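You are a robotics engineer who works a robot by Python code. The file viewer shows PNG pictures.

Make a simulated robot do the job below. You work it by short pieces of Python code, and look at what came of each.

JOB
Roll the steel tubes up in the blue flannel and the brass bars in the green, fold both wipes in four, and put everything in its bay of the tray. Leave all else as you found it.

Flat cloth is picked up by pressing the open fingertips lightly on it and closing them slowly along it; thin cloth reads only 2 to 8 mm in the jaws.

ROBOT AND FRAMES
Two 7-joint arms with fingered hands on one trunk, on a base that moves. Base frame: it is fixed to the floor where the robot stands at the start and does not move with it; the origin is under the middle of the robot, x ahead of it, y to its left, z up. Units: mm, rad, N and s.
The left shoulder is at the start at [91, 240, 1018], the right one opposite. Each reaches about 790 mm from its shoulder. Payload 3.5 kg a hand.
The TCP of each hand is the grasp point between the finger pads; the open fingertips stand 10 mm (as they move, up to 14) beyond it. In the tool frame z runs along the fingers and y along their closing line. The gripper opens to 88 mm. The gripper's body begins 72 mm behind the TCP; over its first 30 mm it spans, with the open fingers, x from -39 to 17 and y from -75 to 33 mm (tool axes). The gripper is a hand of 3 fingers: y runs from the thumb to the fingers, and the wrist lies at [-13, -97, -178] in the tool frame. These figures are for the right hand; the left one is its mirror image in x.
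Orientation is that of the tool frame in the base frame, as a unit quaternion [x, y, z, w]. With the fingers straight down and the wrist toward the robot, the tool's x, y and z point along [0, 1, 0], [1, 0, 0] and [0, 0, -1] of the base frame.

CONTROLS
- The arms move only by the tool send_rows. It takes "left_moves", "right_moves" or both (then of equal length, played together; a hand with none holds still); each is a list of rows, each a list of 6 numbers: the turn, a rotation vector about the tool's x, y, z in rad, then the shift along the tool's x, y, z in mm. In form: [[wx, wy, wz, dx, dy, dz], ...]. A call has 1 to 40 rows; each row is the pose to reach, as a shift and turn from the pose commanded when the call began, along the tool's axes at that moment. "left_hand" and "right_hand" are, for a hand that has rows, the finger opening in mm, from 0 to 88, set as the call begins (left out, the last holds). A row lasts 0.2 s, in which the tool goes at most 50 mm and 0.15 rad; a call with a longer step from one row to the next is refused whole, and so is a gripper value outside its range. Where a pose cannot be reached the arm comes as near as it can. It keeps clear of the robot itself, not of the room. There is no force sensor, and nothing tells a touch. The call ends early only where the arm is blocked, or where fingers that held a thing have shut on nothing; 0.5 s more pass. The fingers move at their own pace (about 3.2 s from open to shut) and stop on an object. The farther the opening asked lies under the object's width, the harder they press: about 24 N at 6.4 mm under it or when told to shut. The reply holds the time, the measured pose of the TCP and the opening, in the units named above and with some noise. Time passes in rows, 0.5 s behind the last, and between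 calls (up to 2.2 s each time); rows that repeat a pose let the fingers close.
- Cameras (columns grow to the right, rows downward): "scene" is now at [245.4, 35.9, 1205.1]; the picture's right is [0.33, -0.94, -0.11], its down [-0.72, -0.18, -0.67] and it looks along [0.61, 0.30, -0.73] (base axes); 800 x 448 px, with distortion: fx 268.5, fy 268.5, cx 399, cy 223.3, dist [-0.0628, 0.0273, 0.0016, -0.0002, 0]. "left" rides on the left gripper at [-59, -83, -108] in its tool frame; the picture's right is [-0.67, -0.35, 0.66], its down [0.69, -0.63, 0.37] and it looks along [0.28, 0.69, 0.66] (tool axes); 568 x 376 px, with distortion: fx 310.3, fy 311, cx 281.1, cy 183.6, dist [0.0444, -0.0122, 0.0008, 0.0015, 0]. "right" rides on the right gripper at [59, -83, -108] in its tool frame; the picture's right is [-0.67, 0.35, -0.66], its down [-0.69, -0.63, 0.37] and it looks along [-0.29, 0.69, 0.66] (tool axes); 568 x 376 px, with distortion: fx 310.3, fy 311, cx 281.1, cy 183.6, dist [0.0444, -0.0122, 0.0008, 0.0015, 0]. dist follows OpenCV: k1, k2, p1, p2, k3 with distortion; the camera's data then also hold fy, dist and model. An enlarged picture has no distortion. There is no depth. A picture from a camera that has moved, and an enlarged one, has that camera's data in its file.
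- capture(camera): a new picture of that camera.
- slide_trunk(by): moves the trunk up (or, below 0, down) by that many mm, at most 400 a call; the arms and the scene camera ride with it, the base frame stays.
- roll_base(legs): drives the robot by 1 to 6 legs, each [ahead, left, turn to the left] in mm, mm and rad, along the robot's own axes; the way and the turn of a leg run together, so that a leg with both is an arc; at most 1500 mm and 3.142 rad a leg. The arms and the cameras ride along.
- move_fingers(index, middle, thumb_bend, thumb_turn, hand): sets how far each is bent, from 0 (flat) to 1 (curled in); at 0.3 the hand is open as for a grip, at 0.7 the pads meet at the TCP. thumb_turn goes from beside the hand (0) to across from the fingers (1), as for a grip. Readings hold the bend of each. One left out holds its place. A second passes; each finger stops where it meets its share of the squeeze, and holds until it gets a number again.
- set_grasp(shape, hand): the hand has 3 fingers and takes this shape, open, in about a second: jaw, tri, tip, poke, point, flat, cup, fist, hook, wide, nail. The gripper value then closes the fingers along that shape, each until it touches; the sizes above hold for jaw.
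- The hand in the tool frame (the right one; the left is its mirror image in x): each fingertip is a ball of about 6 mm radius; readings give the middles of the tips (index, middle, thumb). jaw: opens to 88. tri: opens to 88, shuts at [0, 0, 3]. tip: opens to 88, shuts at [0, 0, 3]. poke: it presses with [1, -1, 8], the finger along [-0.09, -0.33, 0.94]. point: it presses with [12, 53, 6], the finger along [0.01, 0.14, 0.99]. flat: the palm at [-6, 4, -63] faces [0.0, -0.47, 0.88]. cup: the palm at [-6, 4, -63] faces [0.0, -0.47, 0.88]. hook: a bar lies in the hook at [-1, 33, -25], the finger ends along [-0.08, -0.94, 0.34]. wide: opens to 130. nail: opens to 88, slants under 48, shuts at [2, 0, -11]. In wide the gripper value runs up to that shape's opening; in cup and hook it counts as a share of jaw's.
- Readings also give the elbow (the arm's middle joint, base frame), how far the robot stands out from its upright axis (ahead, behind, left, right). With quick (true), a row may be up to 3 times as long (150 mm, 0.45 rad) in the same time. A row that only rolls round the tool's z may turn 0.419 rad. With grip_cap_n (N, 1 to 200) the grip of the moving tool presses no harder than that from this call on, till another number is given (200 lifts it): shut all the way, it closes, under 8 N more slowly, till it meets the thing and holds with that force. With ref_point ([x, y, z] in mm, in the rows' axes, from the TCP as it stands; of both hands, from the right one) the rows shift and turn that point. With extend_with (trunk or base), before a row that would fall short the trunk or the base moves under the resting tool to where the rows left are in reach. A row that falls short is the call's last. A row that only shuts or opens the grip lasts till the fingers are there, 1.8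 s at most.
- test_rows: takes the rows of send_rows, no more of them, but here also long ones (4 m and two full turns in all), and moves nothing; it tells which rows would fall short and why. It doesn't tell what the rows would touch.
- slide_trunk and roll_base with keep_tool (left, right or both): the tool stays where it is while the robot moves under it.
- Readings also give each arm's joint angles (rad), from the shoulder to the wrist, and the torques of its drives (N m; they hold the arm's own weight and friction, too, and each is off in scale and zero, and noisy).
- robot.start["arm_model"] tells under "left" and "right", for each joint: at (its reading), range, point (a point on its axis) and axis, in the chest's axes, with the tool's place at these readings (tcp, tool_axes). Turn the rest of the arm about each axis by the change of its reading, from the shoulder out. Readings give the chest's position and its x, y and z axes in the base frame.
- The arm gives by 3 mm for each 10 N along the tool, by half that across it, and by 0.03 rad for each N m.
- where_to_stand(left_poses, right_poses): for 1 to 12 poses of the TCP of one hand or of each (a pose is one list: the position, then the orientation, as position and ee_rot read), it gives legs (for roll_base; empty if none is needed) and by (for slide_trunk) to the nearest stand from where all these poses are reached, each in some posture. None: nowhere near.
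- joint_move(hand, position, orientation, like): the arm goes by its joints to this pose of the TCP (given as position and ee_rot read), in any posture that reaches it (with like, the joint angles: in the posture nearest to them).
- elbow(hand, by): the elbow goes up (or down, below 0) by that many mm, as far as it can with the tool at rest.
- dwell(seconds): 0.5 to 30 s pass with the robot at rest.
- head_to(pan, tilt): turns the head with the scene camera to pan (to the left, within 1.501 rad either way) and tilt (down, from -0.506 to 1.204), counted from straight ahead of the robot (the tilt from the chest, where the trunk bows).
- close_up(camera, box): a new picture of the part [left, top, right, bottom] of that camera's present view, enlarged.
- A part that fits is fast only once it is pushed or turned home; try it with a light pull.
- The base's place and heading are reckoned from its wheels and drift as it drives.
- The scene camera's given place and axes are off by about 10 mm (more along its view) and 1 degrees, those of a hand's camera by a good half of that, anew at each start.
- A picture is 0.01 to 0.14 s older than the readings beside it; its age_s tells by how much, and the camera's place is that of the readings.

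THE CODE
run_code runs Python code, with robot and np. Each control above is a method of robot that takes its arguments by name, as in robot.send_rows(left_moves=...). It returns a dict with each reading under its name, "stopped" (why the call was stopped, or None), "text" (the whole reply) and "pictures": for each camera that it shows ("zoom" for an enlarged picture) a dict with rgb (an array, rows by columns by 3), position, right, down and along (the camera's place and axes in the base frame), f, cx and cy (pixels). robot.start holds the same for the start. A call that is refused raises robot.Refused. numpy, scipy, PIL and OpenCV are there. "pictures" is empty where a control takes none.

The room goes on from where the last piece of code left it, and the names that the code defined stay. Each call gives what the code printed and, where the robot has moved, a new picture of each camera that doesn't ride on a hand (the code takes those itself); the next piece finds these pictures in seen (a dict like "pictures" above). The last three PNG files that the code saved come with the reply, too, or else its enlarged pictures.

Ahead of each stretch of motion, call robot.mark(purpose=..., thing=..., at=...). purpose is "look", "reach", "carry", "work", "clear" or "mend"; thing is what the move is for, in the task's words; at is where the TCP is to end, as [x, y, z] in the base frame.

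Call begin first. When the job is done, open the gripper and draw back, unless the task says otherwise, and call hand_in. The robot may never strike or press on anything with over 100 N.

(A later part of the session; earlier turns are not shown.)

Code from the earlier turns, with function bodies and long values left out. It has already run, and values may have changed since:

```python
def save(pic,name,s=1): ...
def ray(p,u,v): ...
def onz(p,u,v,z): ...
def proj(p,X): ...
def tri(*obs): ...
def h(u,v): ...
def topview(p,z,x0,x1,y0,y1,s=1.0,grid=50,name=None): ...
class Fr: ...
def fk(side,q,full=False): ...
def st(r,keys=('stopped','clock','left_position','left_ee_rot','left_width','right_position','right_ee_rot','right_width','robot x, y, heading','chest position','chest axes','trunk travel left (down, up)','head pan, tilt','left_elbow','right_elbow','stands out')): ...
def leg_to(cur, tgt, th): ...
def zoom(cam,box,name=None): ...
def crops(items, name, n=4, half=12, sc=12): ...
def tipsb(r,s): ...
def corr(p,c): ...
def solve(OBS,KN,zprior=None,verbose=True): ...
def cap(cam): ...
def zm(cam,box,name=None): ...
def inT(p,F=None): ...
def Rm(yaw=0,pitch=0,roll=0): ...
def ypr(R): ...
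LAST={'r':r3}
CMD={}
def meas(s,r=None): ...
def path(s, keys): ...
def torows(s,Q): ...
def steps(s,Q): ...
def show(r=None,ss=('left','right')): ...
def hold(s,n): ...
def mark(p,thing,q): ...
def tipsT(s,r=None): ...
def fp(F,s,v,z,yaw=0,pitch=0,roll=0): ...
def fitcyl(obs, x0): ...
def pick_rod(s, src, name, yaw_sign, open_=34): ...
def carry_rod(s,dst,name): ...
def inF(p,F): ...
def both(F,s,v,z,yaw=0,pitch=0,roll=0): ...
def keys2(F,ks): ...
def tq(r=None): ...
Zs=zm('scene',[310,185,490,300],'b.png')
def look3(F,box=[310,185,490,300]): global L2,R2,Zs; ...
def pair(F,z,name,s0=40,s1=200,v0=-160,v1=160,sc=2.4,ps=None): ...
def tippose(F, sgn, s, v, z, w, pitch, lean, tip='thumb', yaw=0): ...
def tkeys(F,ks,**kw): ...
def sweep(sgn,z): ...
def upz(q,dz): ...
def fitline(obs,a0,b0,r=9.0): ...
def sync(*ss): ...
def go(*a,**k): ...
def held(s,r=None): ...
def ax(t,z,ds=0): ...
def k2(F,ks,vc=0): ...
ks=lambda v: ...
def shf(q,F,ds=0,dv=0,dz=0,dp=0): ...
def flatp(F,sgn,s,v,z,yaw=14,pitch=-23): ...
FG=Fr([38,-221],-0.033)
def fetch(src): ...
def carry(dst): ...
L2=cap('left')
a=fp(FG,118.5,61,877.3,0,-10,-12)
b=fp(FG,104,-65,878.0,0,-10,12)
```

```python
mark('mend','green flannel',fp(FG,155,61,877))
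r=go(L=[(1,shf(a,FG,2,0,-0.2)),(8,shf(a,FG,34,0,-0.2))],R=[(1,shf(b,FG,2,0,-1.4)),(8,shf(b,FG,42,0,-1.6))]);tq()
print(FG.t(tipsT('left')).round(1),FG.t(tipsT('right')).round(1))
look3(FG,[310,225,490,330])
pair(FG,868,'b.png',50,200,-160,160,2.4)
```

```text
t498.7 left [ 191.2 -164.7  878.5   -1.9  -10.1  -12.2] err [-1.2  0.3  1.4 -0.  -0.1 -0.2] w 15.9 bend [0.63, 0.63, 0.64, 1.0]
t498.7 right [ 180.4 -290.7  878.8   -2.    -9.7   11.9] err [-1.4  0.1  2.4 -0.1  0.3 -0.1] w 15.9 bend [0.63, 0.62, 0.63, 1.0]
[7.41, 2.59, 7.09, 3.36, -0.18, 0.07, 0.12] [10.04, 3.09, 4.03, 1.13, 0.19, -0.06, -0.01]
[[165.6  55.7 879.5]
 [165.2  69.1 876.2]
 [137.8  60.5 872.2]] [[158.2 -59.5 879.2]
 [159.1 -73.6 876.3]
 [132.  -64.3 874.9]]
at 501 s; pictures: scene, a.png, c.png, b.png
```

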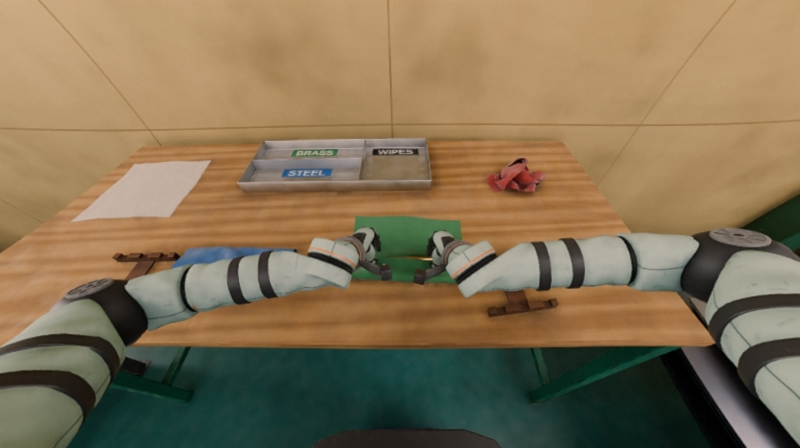

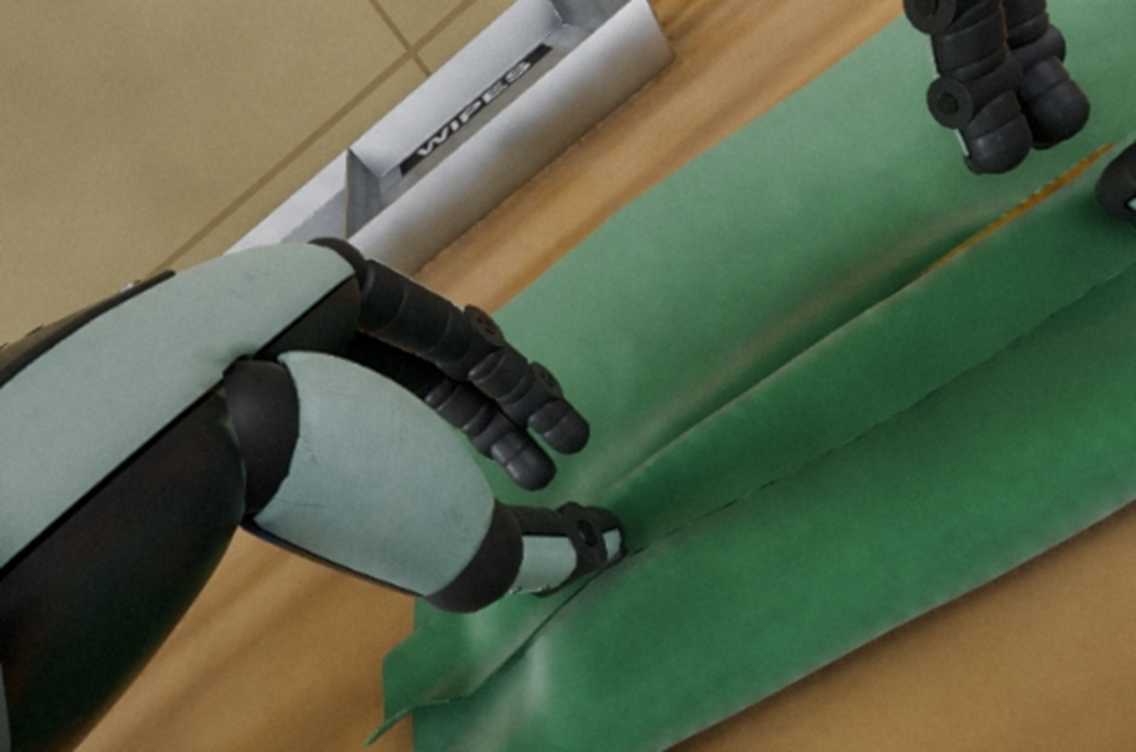

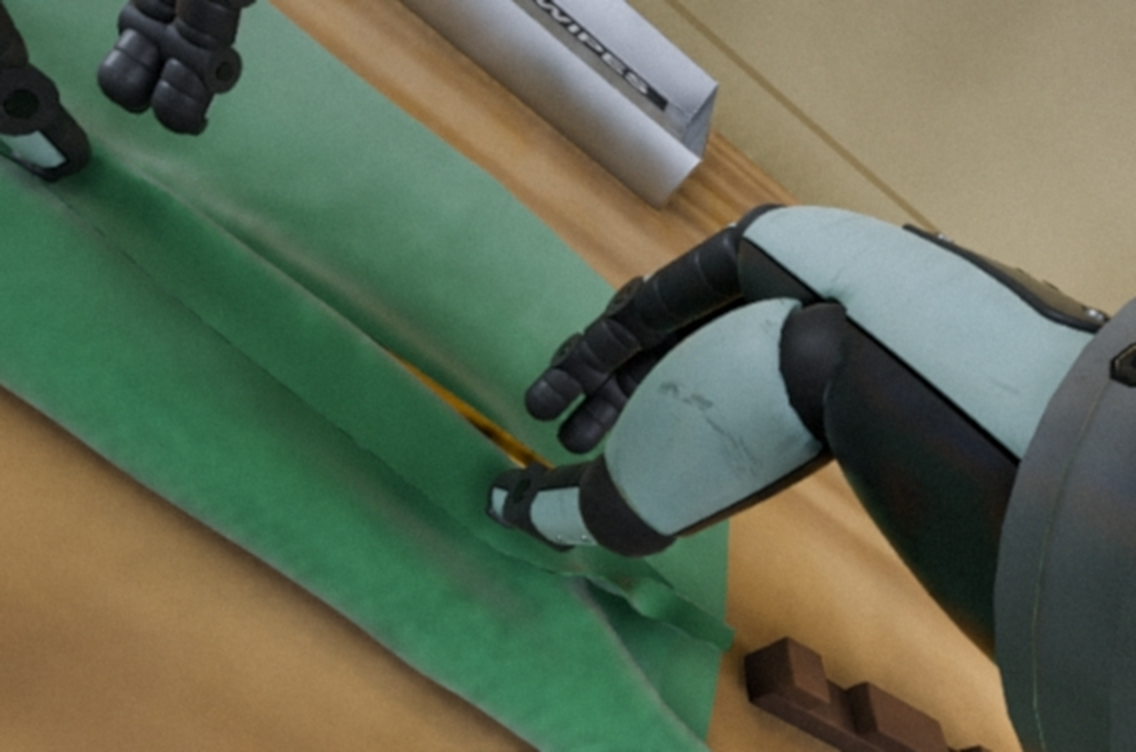

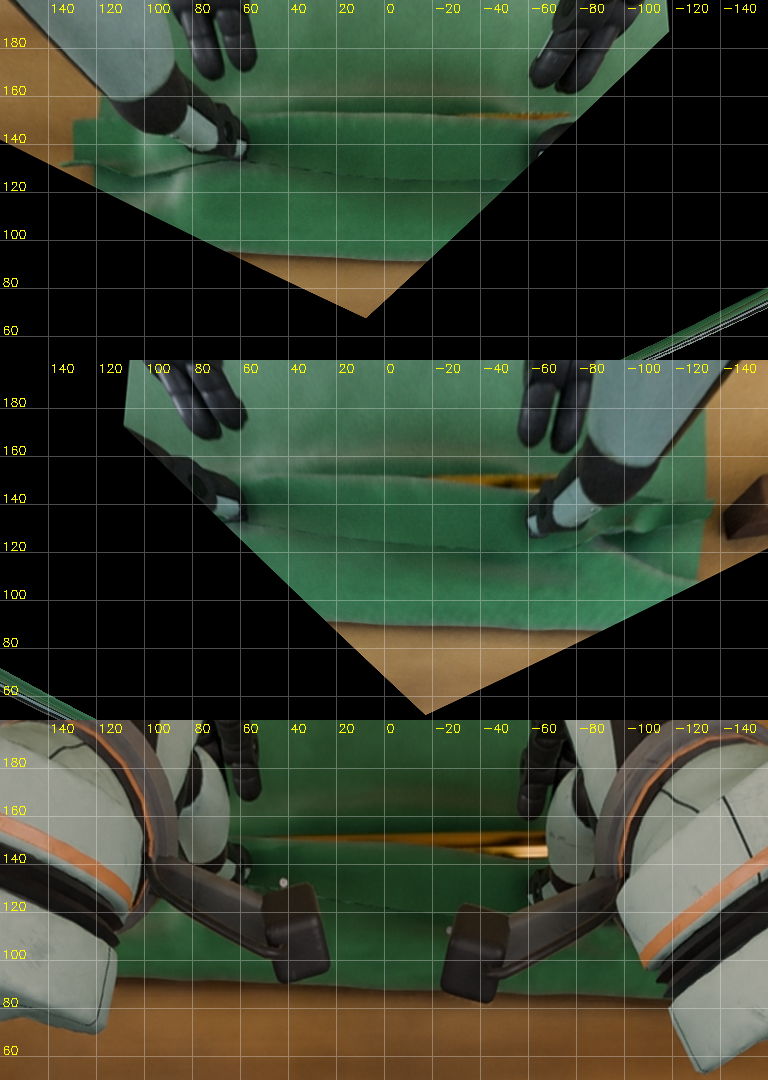

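```python
mark('reach','green flannel',fp(FG,284,104,858))
r=go(L=[(2,shf(CMD['left'],FG,2,0,16)),(7,fp(FG,283,104,886,0,-1))],R=[(2,shf(CMD['right'],FG,2,0,16)),(7,fp(FG,270,-118,886,0,-1))],lh=26,rh=26)
look3(FG,[310,200,490,305])
pair(FG,852,'c.png',220,330,-170,160,2.6)
topview(inF(Zs,FG),864,60,200,-170,160,2.6,20,'a.png');
```

```text
t503.6 left [ 324.  -125.9  887.4   -1.9   -0.9   -0.3] err [-0.3  0.5  1.4 -0.   0.1 -0.3] w 24.8 bend [0.58, 0.59, 0.6, 1.0]
t503.6 right [ 303.4 -347.6  886.7   -1.5   -0.8    0.1] err [-0.5  0.2  0.7  0.4  0.2  0.1] w 25.5 bend [0.58, 0.58, 0.59, 1.0]
at 504 s; pictures: scene, b.png, c.png, a.png
```

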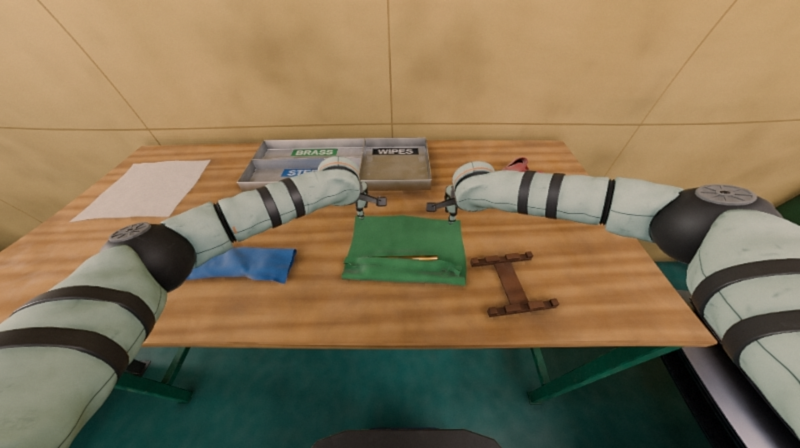

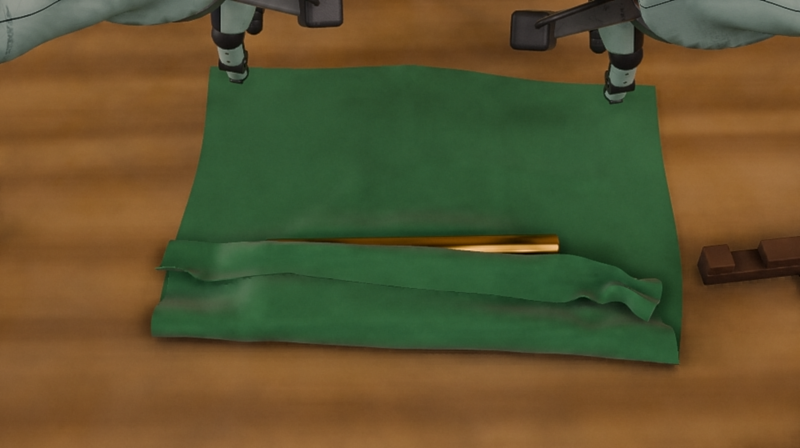

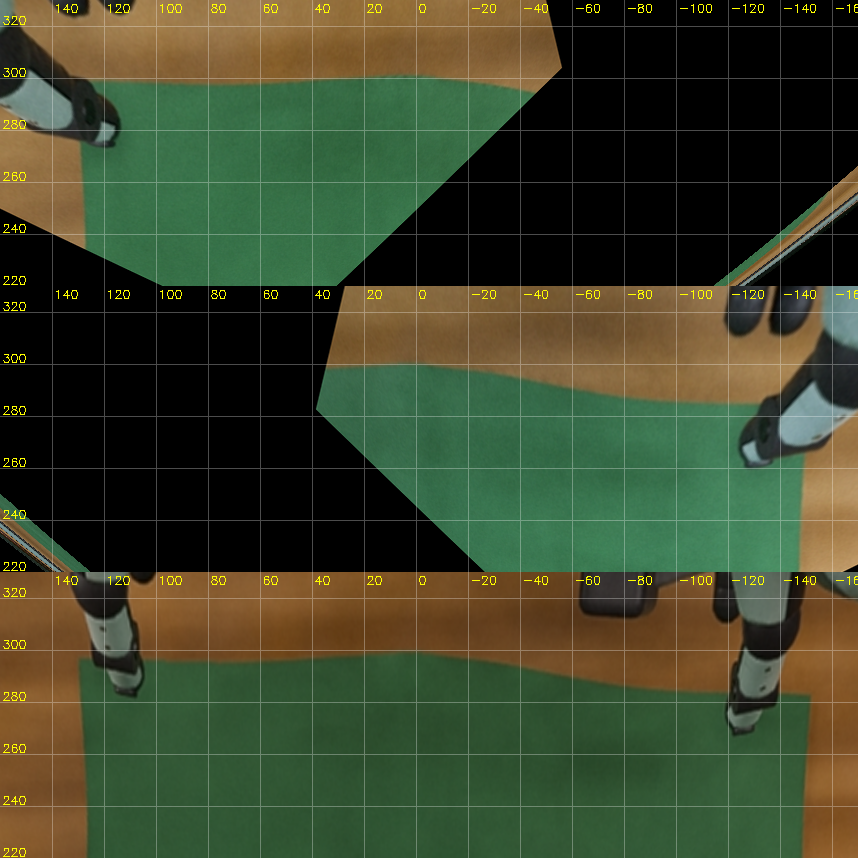

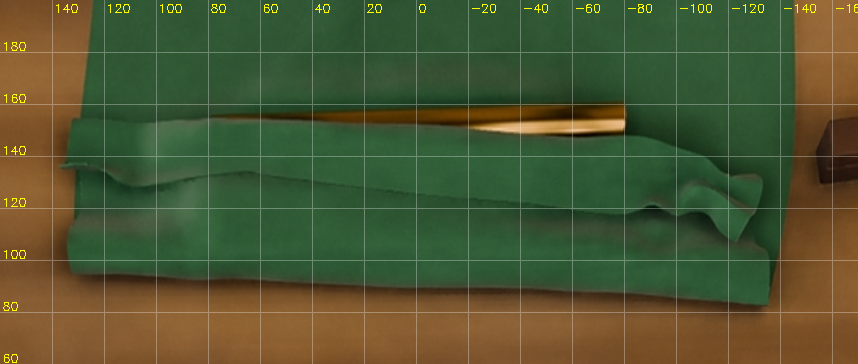

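```python
a=fp(FG,286.5,103,857.3,0,-1);b=fp(FG,273,-123,857.4,0,-1)
mark('reach','green flannel',a)
go(L=[(2,upz(a,12)),(3,a)],R=[(2,upz(b,12)),(3,b)]);tq()
r=go(L=[(5,fp(FG,280,103,857.5,0,-1)),(3,fp(FG,280,103,857.7,0,-1))],R=[(5,fp(FG,266.5,-123,857.6,0,-1)),(3,fp(FG,266.5,-123,857.8,0,-1))],lh=0,rh=0,grip_cap_n=20)
print(held('left'),held('right'),r['left_fingertips'],r['right_fingertips']);tq()
look3(FG,[310,200,490,305])
```

```text
t505.0 left [ 326.7 -126.9  860.8   -1.9   -0.9    0.1] err [-1.1  0.6  3.5 -0.   0.1  0.1] w 25.5 bend [0.58, 0.59, 0.59, 1.0]
t505.0 right [ 305.3 -352.7  860.6   -1.6   -0.9    0.1] err [-1.4  0.3  3.2  0.3  0.1  0.1] w 25.5 bend [0.58, 0.58, 0.59, 1.0]
[8.97, 2.9, 5.12, 1.18, 0.05, 0.03, 0.04] [12.38, 2.59, 4.02, -0.07, 0.11, 0.01, 0.05]
t508.3 left [ 321.1 -127.1  859.9   -2.    -1.1    0.3] err [-0.1  0.2  2.2 -0.1 -0.1  0.3] w 0.0 bend [0.71, 0.73, 0.7, 1.0]
t508.3 right [ 300.2 -352.2  860.4   -1.6   -1.1    0.1] err [-0.1  0.6  2.6  0.3 -0.1  0.1] w 0.0 bend [0.71, 0.72, 0.71, 1.0]
-4.0 7.8 [[-6.6, 1.4, 3.8], [8.6, -2.6, 2.5], [0.9, 3.4, 0.7]] [[5.3, 1.9, 3.3], [-9.0, 0.1, 2.7], [-0.1, -6.8, 2.4]]
[8.52, 2.89, 5.11, 2.12, 0.22, 0.08, 0.11] [12.5, 3.17, 4.68, 0.42, 0.13, 0.01, 0.08]
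at 510 s; pictures: scene, b.png, a.png, c.png
```

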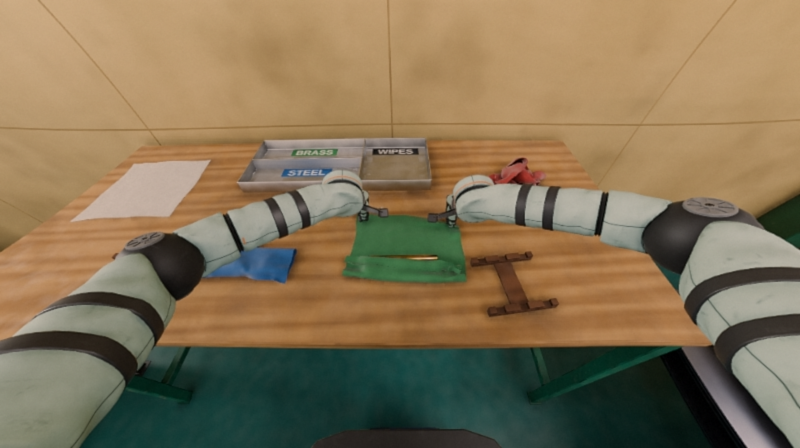

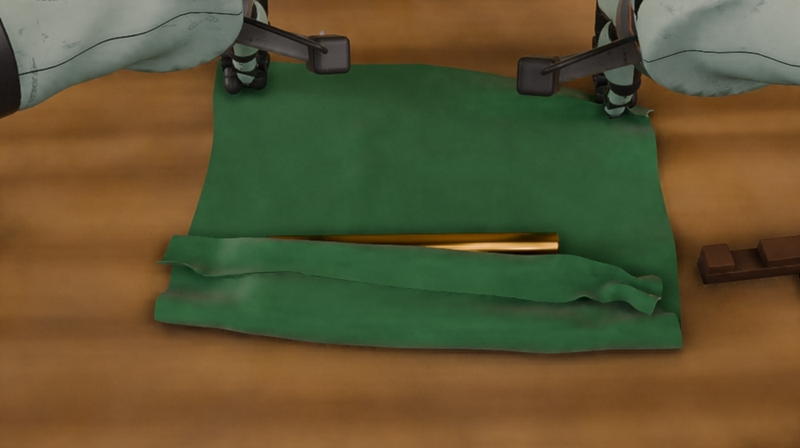

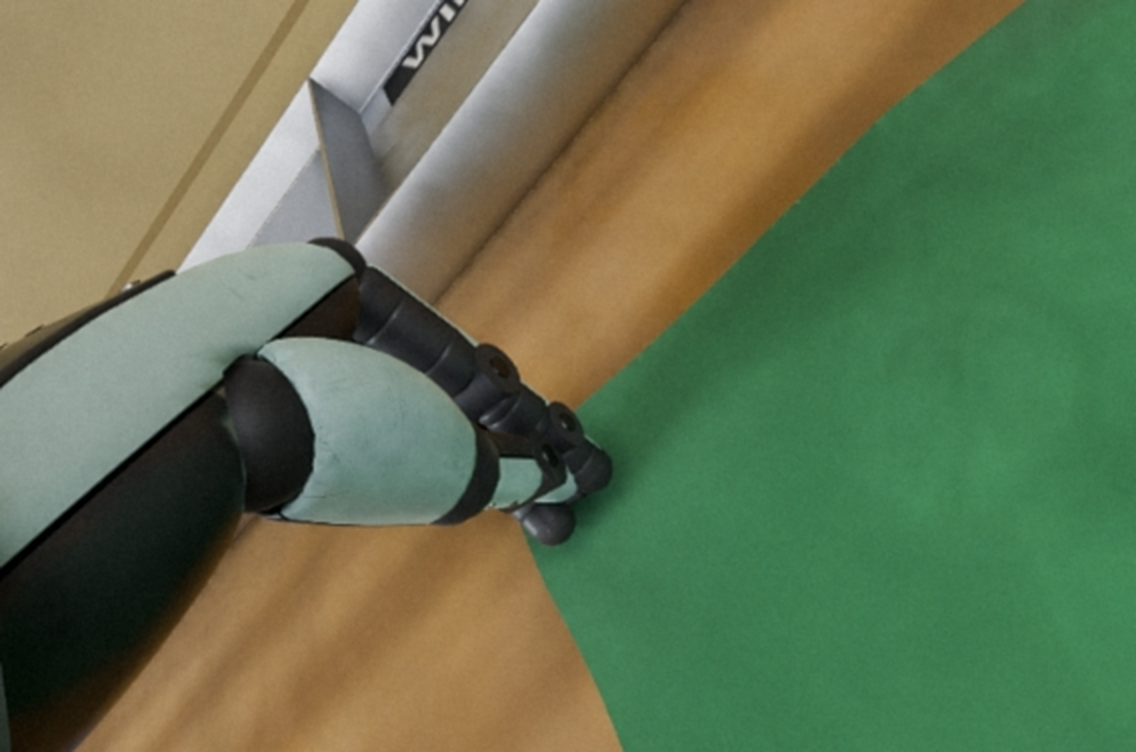

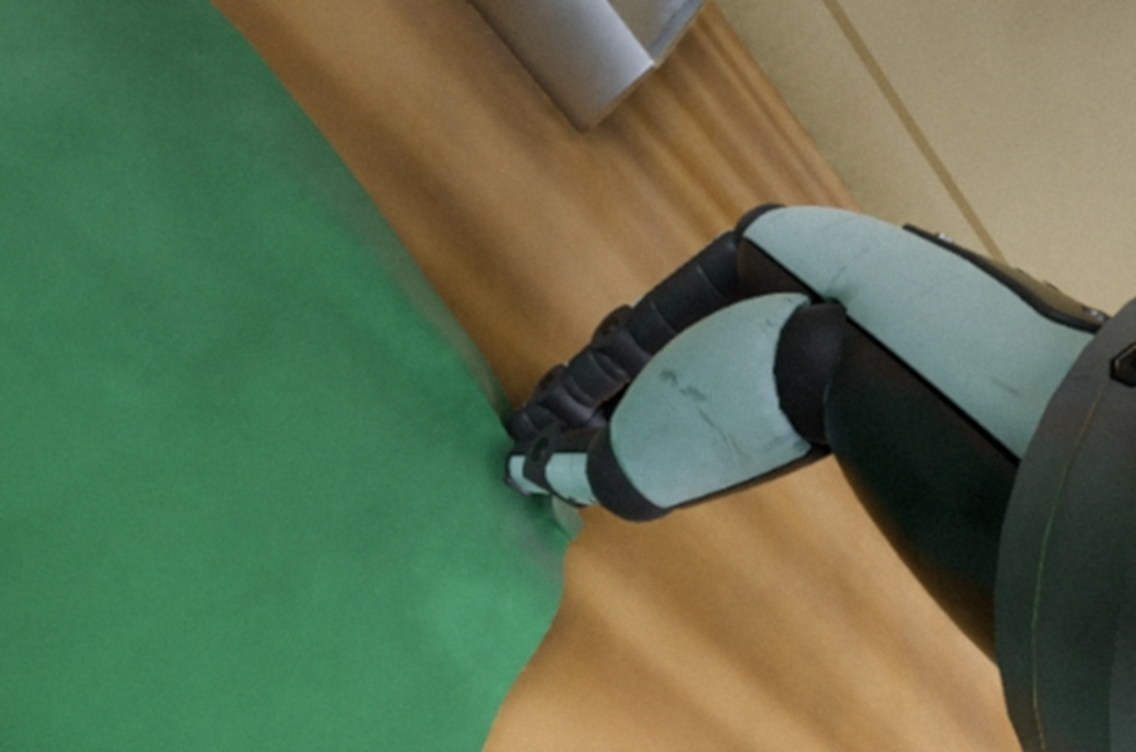

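```python
e=[onz(inF(L2,FG),*h(*q),851) for q in[(585,405),(640,360),(528,540)]];print(np.round(e,1))
se=e[0][0]
a=fp(FG,se+3-19,103,857.6,0,1)
mark('mend','green flannel',a)
go(L=[(1,upz(CMD['left'],8)),(4,upz(a,8)),(2,a)],lh=27);tq();print(FG.t(tipsT('left')).round(1))
r=go(L=[(5,shf(a,FG,-10,0,0.1)),(3,shf(a,FG,-10,0,0.3))],lh=0,grip_cap_n=20)
print(held('left'),held('right'),r['left_fingertips'],r['right_fingertips']);tq()
look3(FG,[310,200,490,305])
```

```text
[[303.1  93.4 851. ]
 [300.8  73.6 851. ]
 [282.8 126.1 851. ]]
t512.8 left [ 327.7 -127.   860.8   -1.9    0.9    0.2] err [-0.7  0.5  3.2 -0.  -0.1  0.2] w 25.9 bend [0.57, 0.58, 0.58, 1.0]
[8.61, 2.96, 5.12, 2.25, 0.13, 0.13, 0.14] [12.22, 2.7, 4.73, -0.03, 0.11, 0.03, 0.01]
[[306.3  98.5 858.2]
 [305.8 112.1 857.2]
 [266.7 103.6 857.6]]
t514.8 left [ 317.8 -126.3  861.1   -1.9    0.9    0.2] err [-0.5  0.9  3.2 -0.  -0.1  0.2] w 0.0 bend [0.71, 0.71, 0.7, 1.0]
5.8 7.8 [[-5.2, -1.5, 1.6], [8.5, 2.5, 3.6], [-0.5, -5.3, 3.4]] [[5.3, 1.9, 3.3], [-9.0, 0.1, 2.7], [-0.1, -6.8, 2.4]]
[8.67, 2.91, 5.07, 2.09, 0.15, 0.15, 0.17] [11.89, 3.14, 4.42, 0.31, 0.14, 0.05, 0.04]
at 515 s; pictures: scene, b.png, a.png, c.png
```

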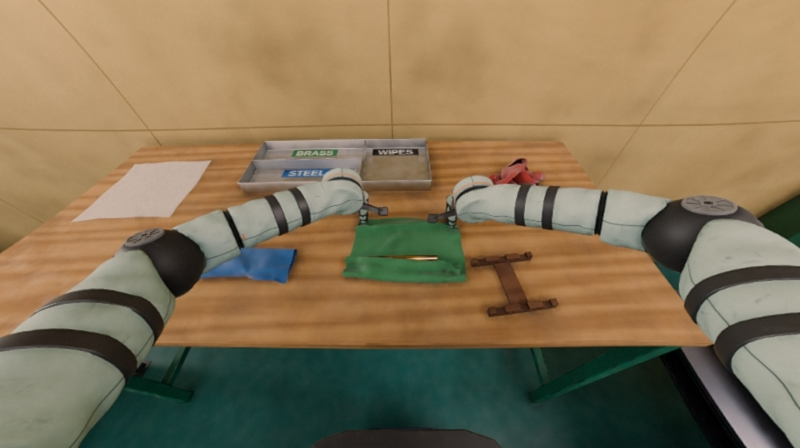

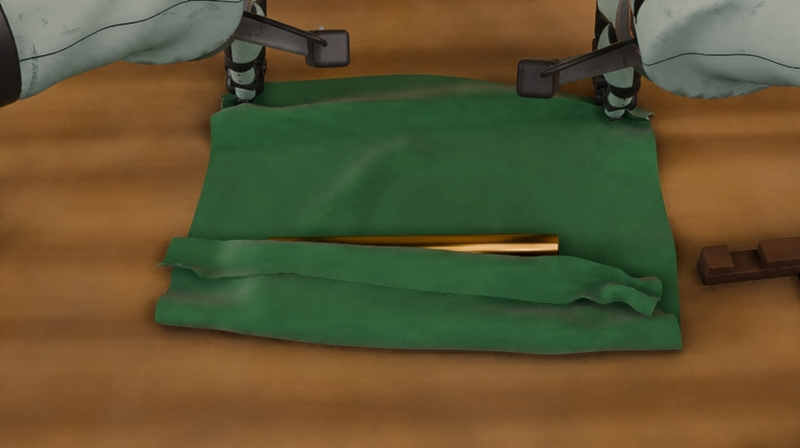

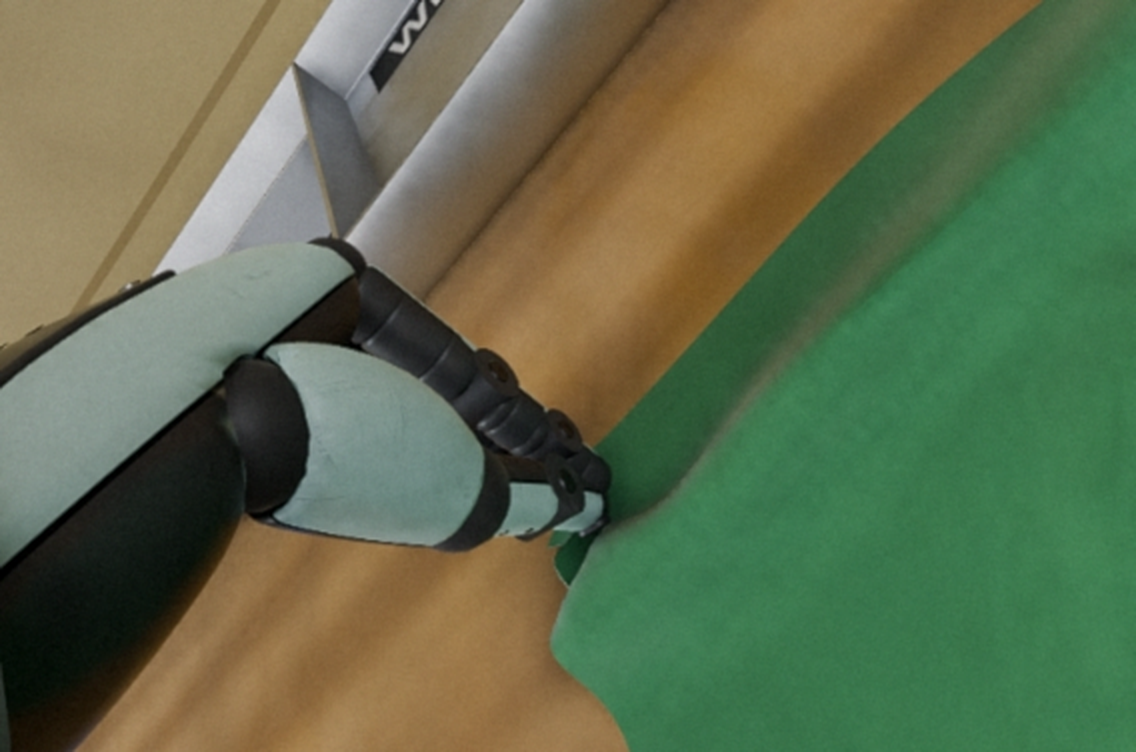

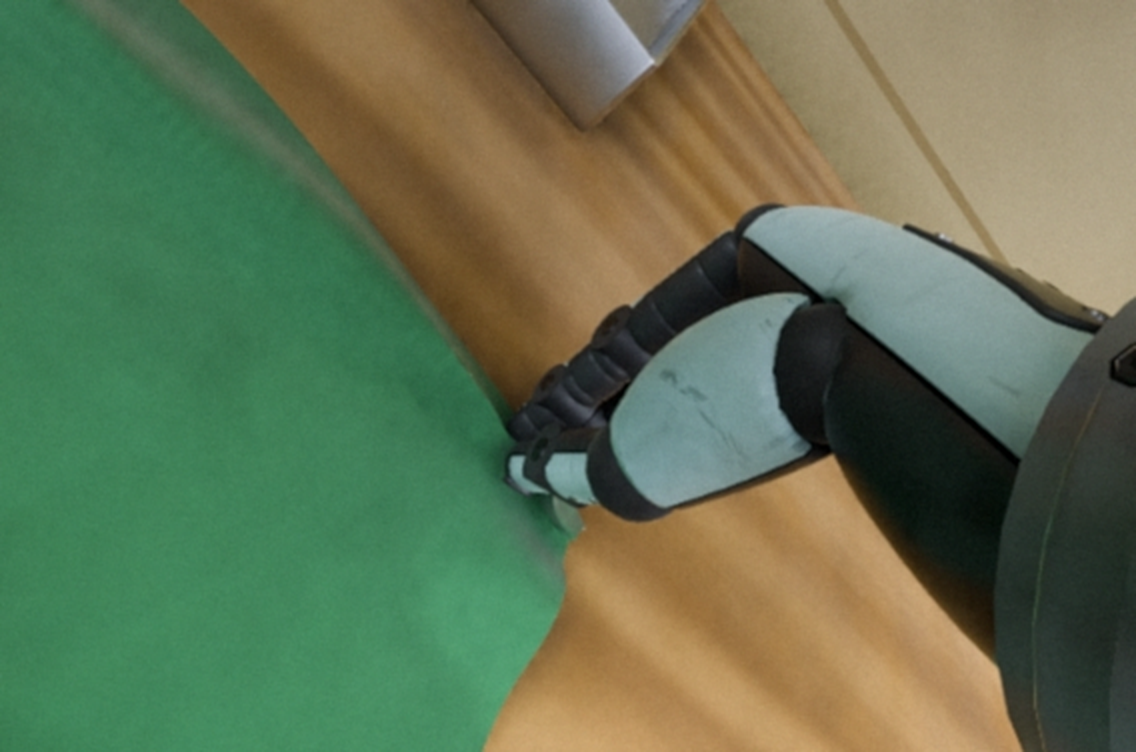

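```python
mark('work','green flannel',fp(FG,150,104,975))
r=go(L=[(2,fp(FG,276,103,872)),(2,fp(FG,264,104,896,0,-2))],R=[(2,fp(FG,265,-123,871,0,-1)),(2,fp(FG,254,-123,894,0,-2))])
print(held('left'),held('right'));tq()
look3(FG,[310,200,490,305])
```

```text
t516.0 left [ 304.2 -124.7  897.7   -1.9   -2.     0. ] err [-1.   1.1  1.7 -0.   0.   0. ] w 0.0 bend [0.71, 0.71, 0.7, 1.0]
t516.0 right [ 286.9 -352.7  894.9   -1.9   -1.9    0.1] err [-0.9 -0.4  0.9 -0.   0.1  0.1] w 0.0 bend [0.71, 0.72, 0.71, 1.0]
5.8 7.8
[10.33, 3.12, 7.75, 1.8, -0.07, 0.14, 0.08] [14.35, 3.06, 5.92, -0.03, -0.16, 0.09, 0.05]
at 518 s; pictures: scene, b.png, a.png, c.png
```

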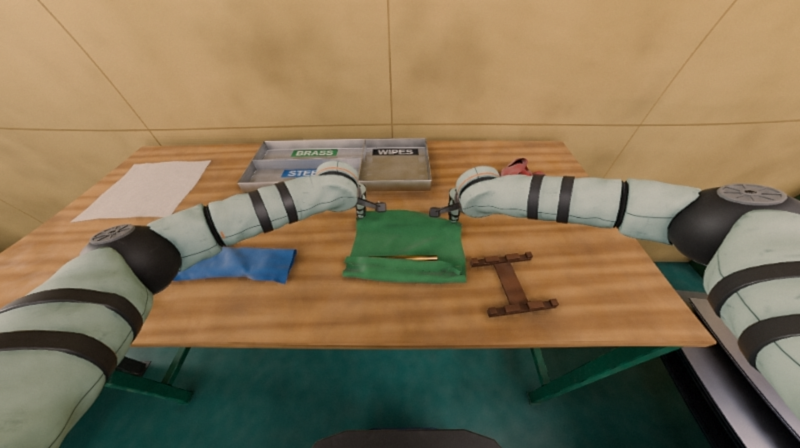

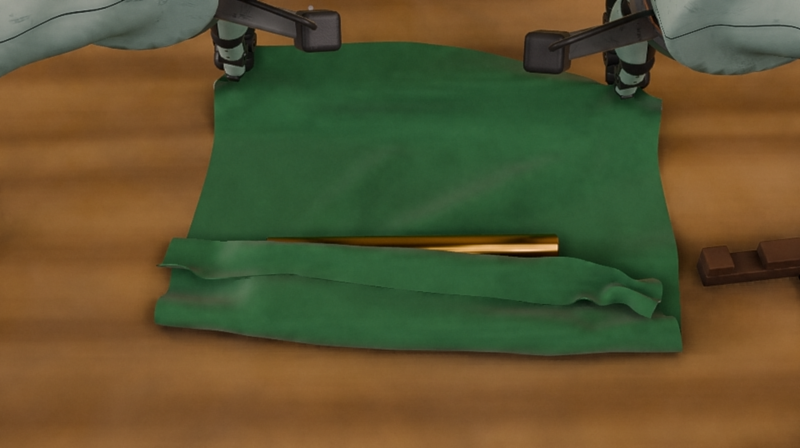

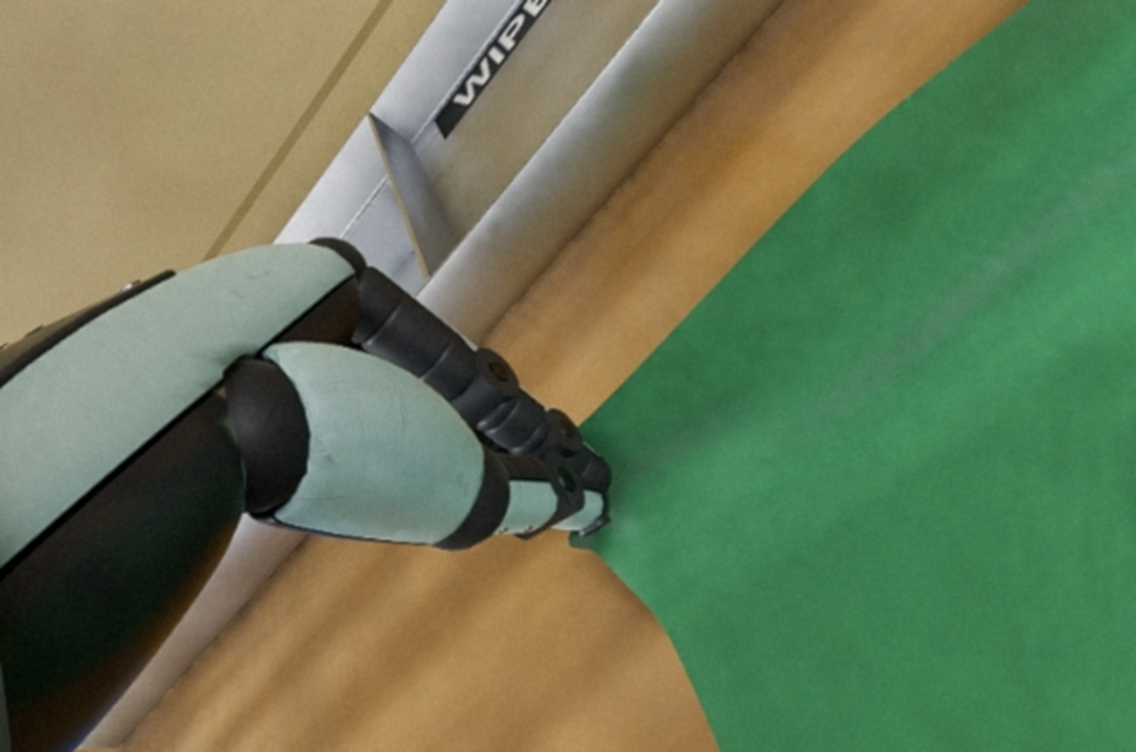

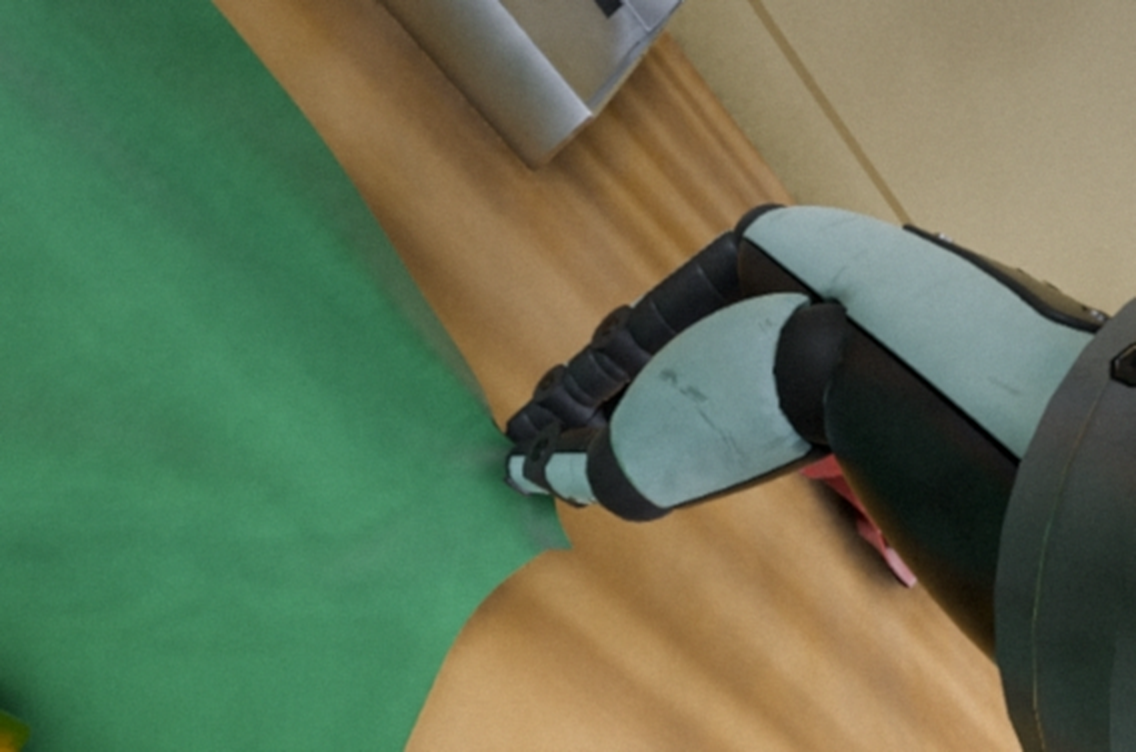

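```python
r=go(L=[(3,fp(FG,220,105,955,0,-5)),(3,fp(FG,165,105,980,0,-8)),(6,fp(FG,146,105,997,0,-10))],R=[(3,fp(FG,212,-124,941,0,-5)),(3,fp(FG,165,-124,960,0,-8)),(6,fp(FG,138,-124,987,0,-10))])
print(held('left'),held('right'));tq()
look3(FG,[310,205,490,310])
topview(inF(Zs,FG),864,60,200,-170,160,2.6,20,'c.png');
```

```text
t524.4 left [ 186.6 -120.4  998.1   -1.8   -9.9   -0. ] err [-0.8  0.4  1.1  0.1  0.1 -0. ] w 0.0 bend [0.71, 0.71, 0.7, 1.0]
t524.4 right [ 171.  -349.4  988.1   -1.8   -9.7   -0.2] err [-0.9  0.   1.1  0.1  0.3 -0.2] w 0.0 bend [0.71, 0.72, 0.71, 1.0]
5.6 7.8
[8.09, 3.38, 7.59, 1.33, -0.23, -0.07, 0.13] [11.51, 3.3, 5.85, 0.08, -0.31, -0.2, 0.06]
at 527 s; pictures: scene, b.png, a.png, c.png
```

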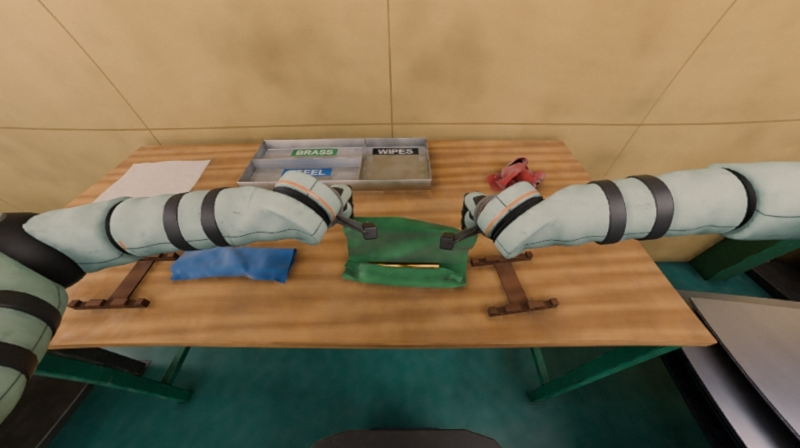

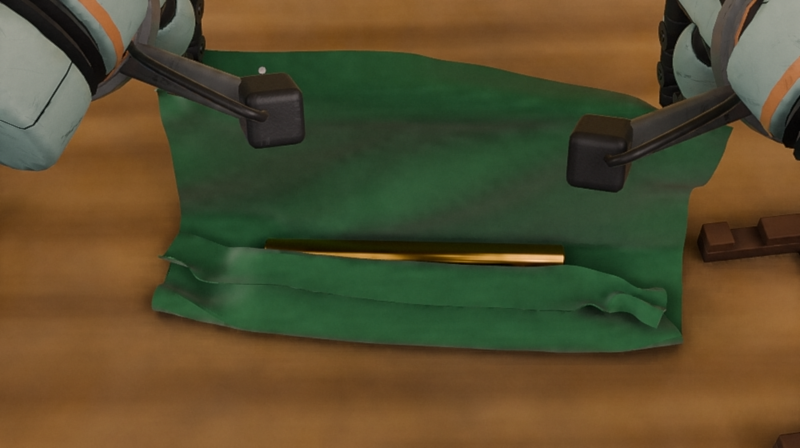

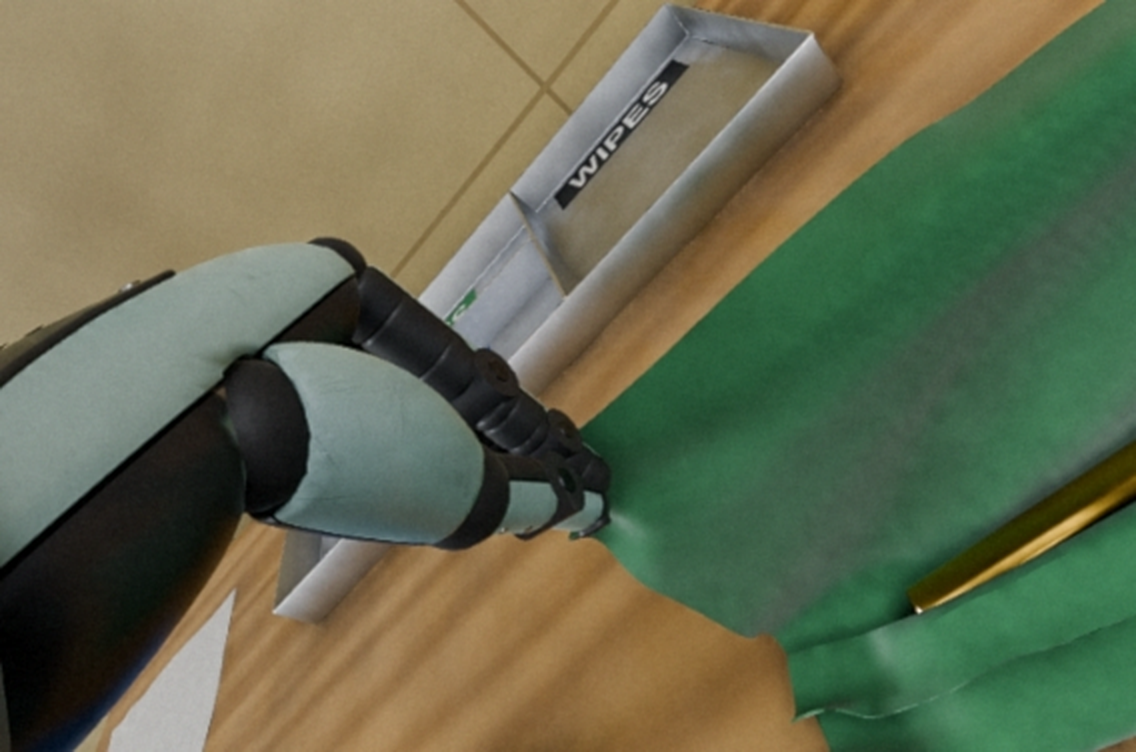

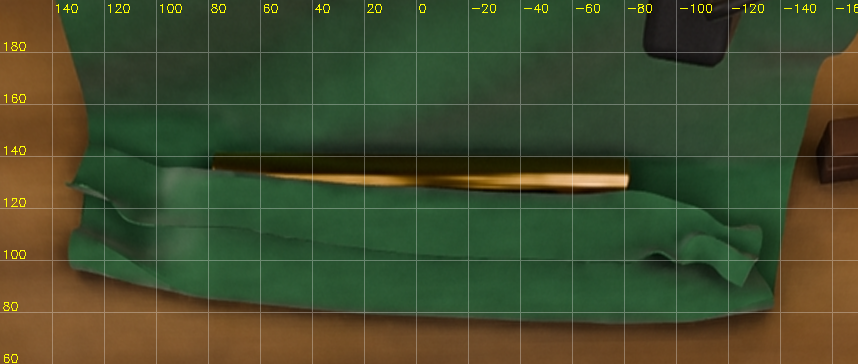

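```python
L=[(3,fp(FG,83,105,974,0,-14)),(3,fp(FG,37,105,930,0,-19)),(4,fp(FG,21,105,879,0,-25)),(2,fp(FG,21,105,866.5,0,-26))]
R=[(3,fp(FG,87,-124,966,0,-14)),(3,fp(FG,46,-124,925,0,-19)),(4,fp(FG,31,-124,879,0,-25)),(2,fp(FG,31,-124,866.5,0,-26))]
mark('work','green flannel',L[-1][1])
r=go(L=L,R=R);print(held('left'),held('right'));tq()
look3(FG,[310,235,490,340])
topview(inF(Zs,FG),864,-20,170,-170,160,2.6,20,'c.png');
```

```text
t530.0 left [  61.6 -116.5  867.5   -1.9  -26.     0. ] err [-0.9  0.3  1.  -0.   0.   0. ] w 0.0 bend [0.72, 0.7, 0.7, 1.0]
t530.0 right [  64.1 -345.6  868.3   -1.8  -25.8   -0.1] err [-0.8  0.4  1.8  0.1  0.2 -0.1] w 0.0 bend [0.71, 0.72, 0.71, 1.0]
5.8 7.8
[5.74, 2.99, 5.05, 5.06, -0.21, -0.3, 0.12] [7.67, 2.39, 3.62, 3.07, -0.41, -0.25, 0.15]
at 532 s; pictures: scene, b.png, a.png, c.png
```

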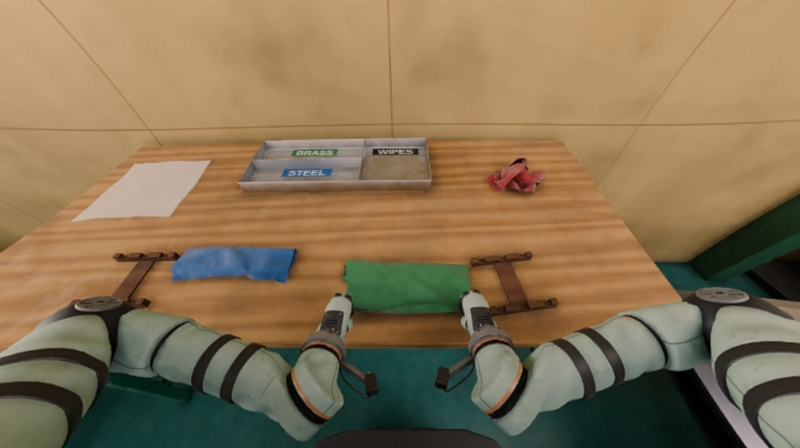

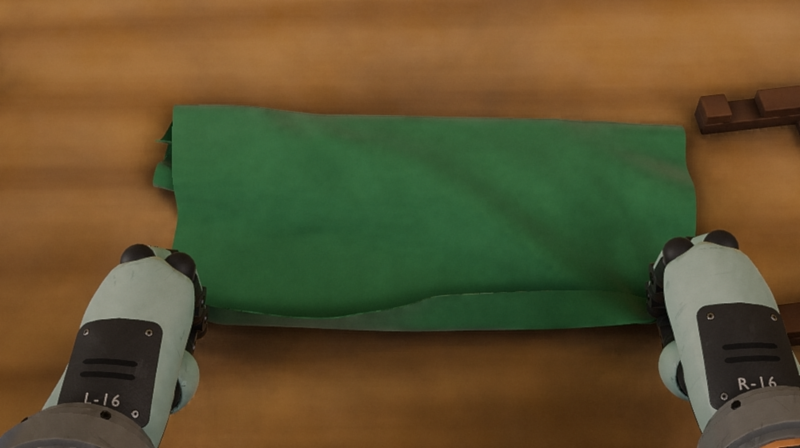

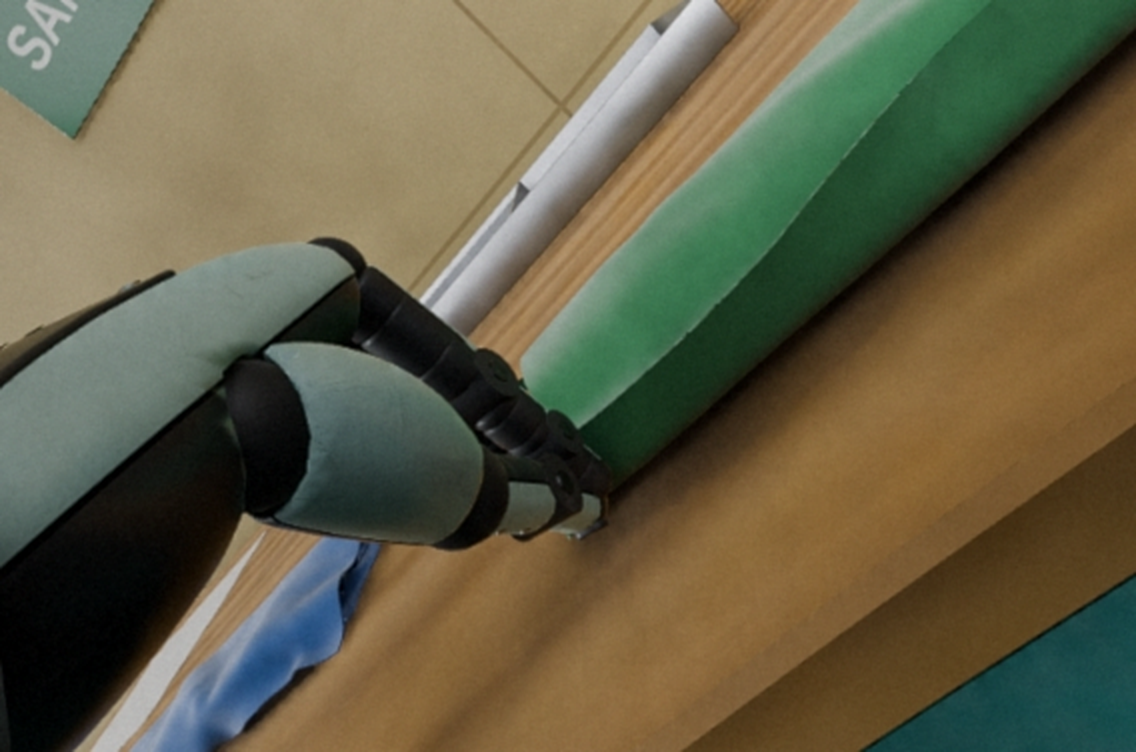

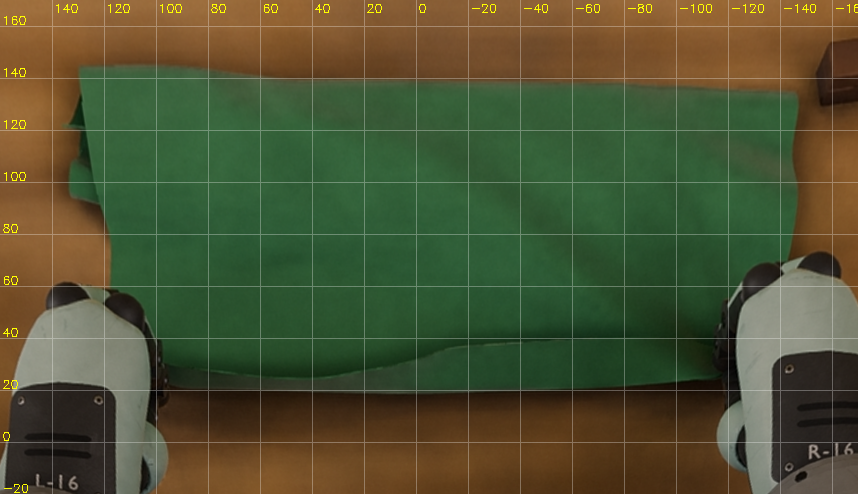

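```python
mark('clear','green flannel',fp(FG,0,86,893))
def rel(s,v): return [(2,fp(FG,s-1,v,866,0,-14)),(3,fp(FG,s-16,v,862,0,0)),(2,fp(FG,s-28,v,863.5,0,0))]
L=rel(21,105)+[(5,fp(FG,5,86,893,-10,-22))];R=rel(31,-124)+[(5,fp(FG,5,-92,893,10,-22))]
go(L=L,R=R,lh=18,rh=18)
for s in('left','right'):
    r=robot.set_grasp(shape='flat',hand=s);LAST['r']=r
look3(FG,[290,235,510,360])
topview(inF(Zs,FG),860,-20,170,-170,160,2.6,20,'b.png');
```

```text
t535.5 left [  45.2 -135.4  894.1  -11.9  -22.1   -0.1] err [-0.6 -0.2  1.1  0.  -0.1 -0.1] w 15.9 bend [0.62, 0.62, 0.64, 1.0]
t535.5 right [  38.4 -313.1  894.8    8.2  -21.7   -0.1] err [-1.6 -0.   1.8  0.1  0.3 -0.1] w 17.0 bend [0.61, 0.62, 0.62, 1.0]
at 537 s; pictures: scene, a.png, c.png, b.png
```

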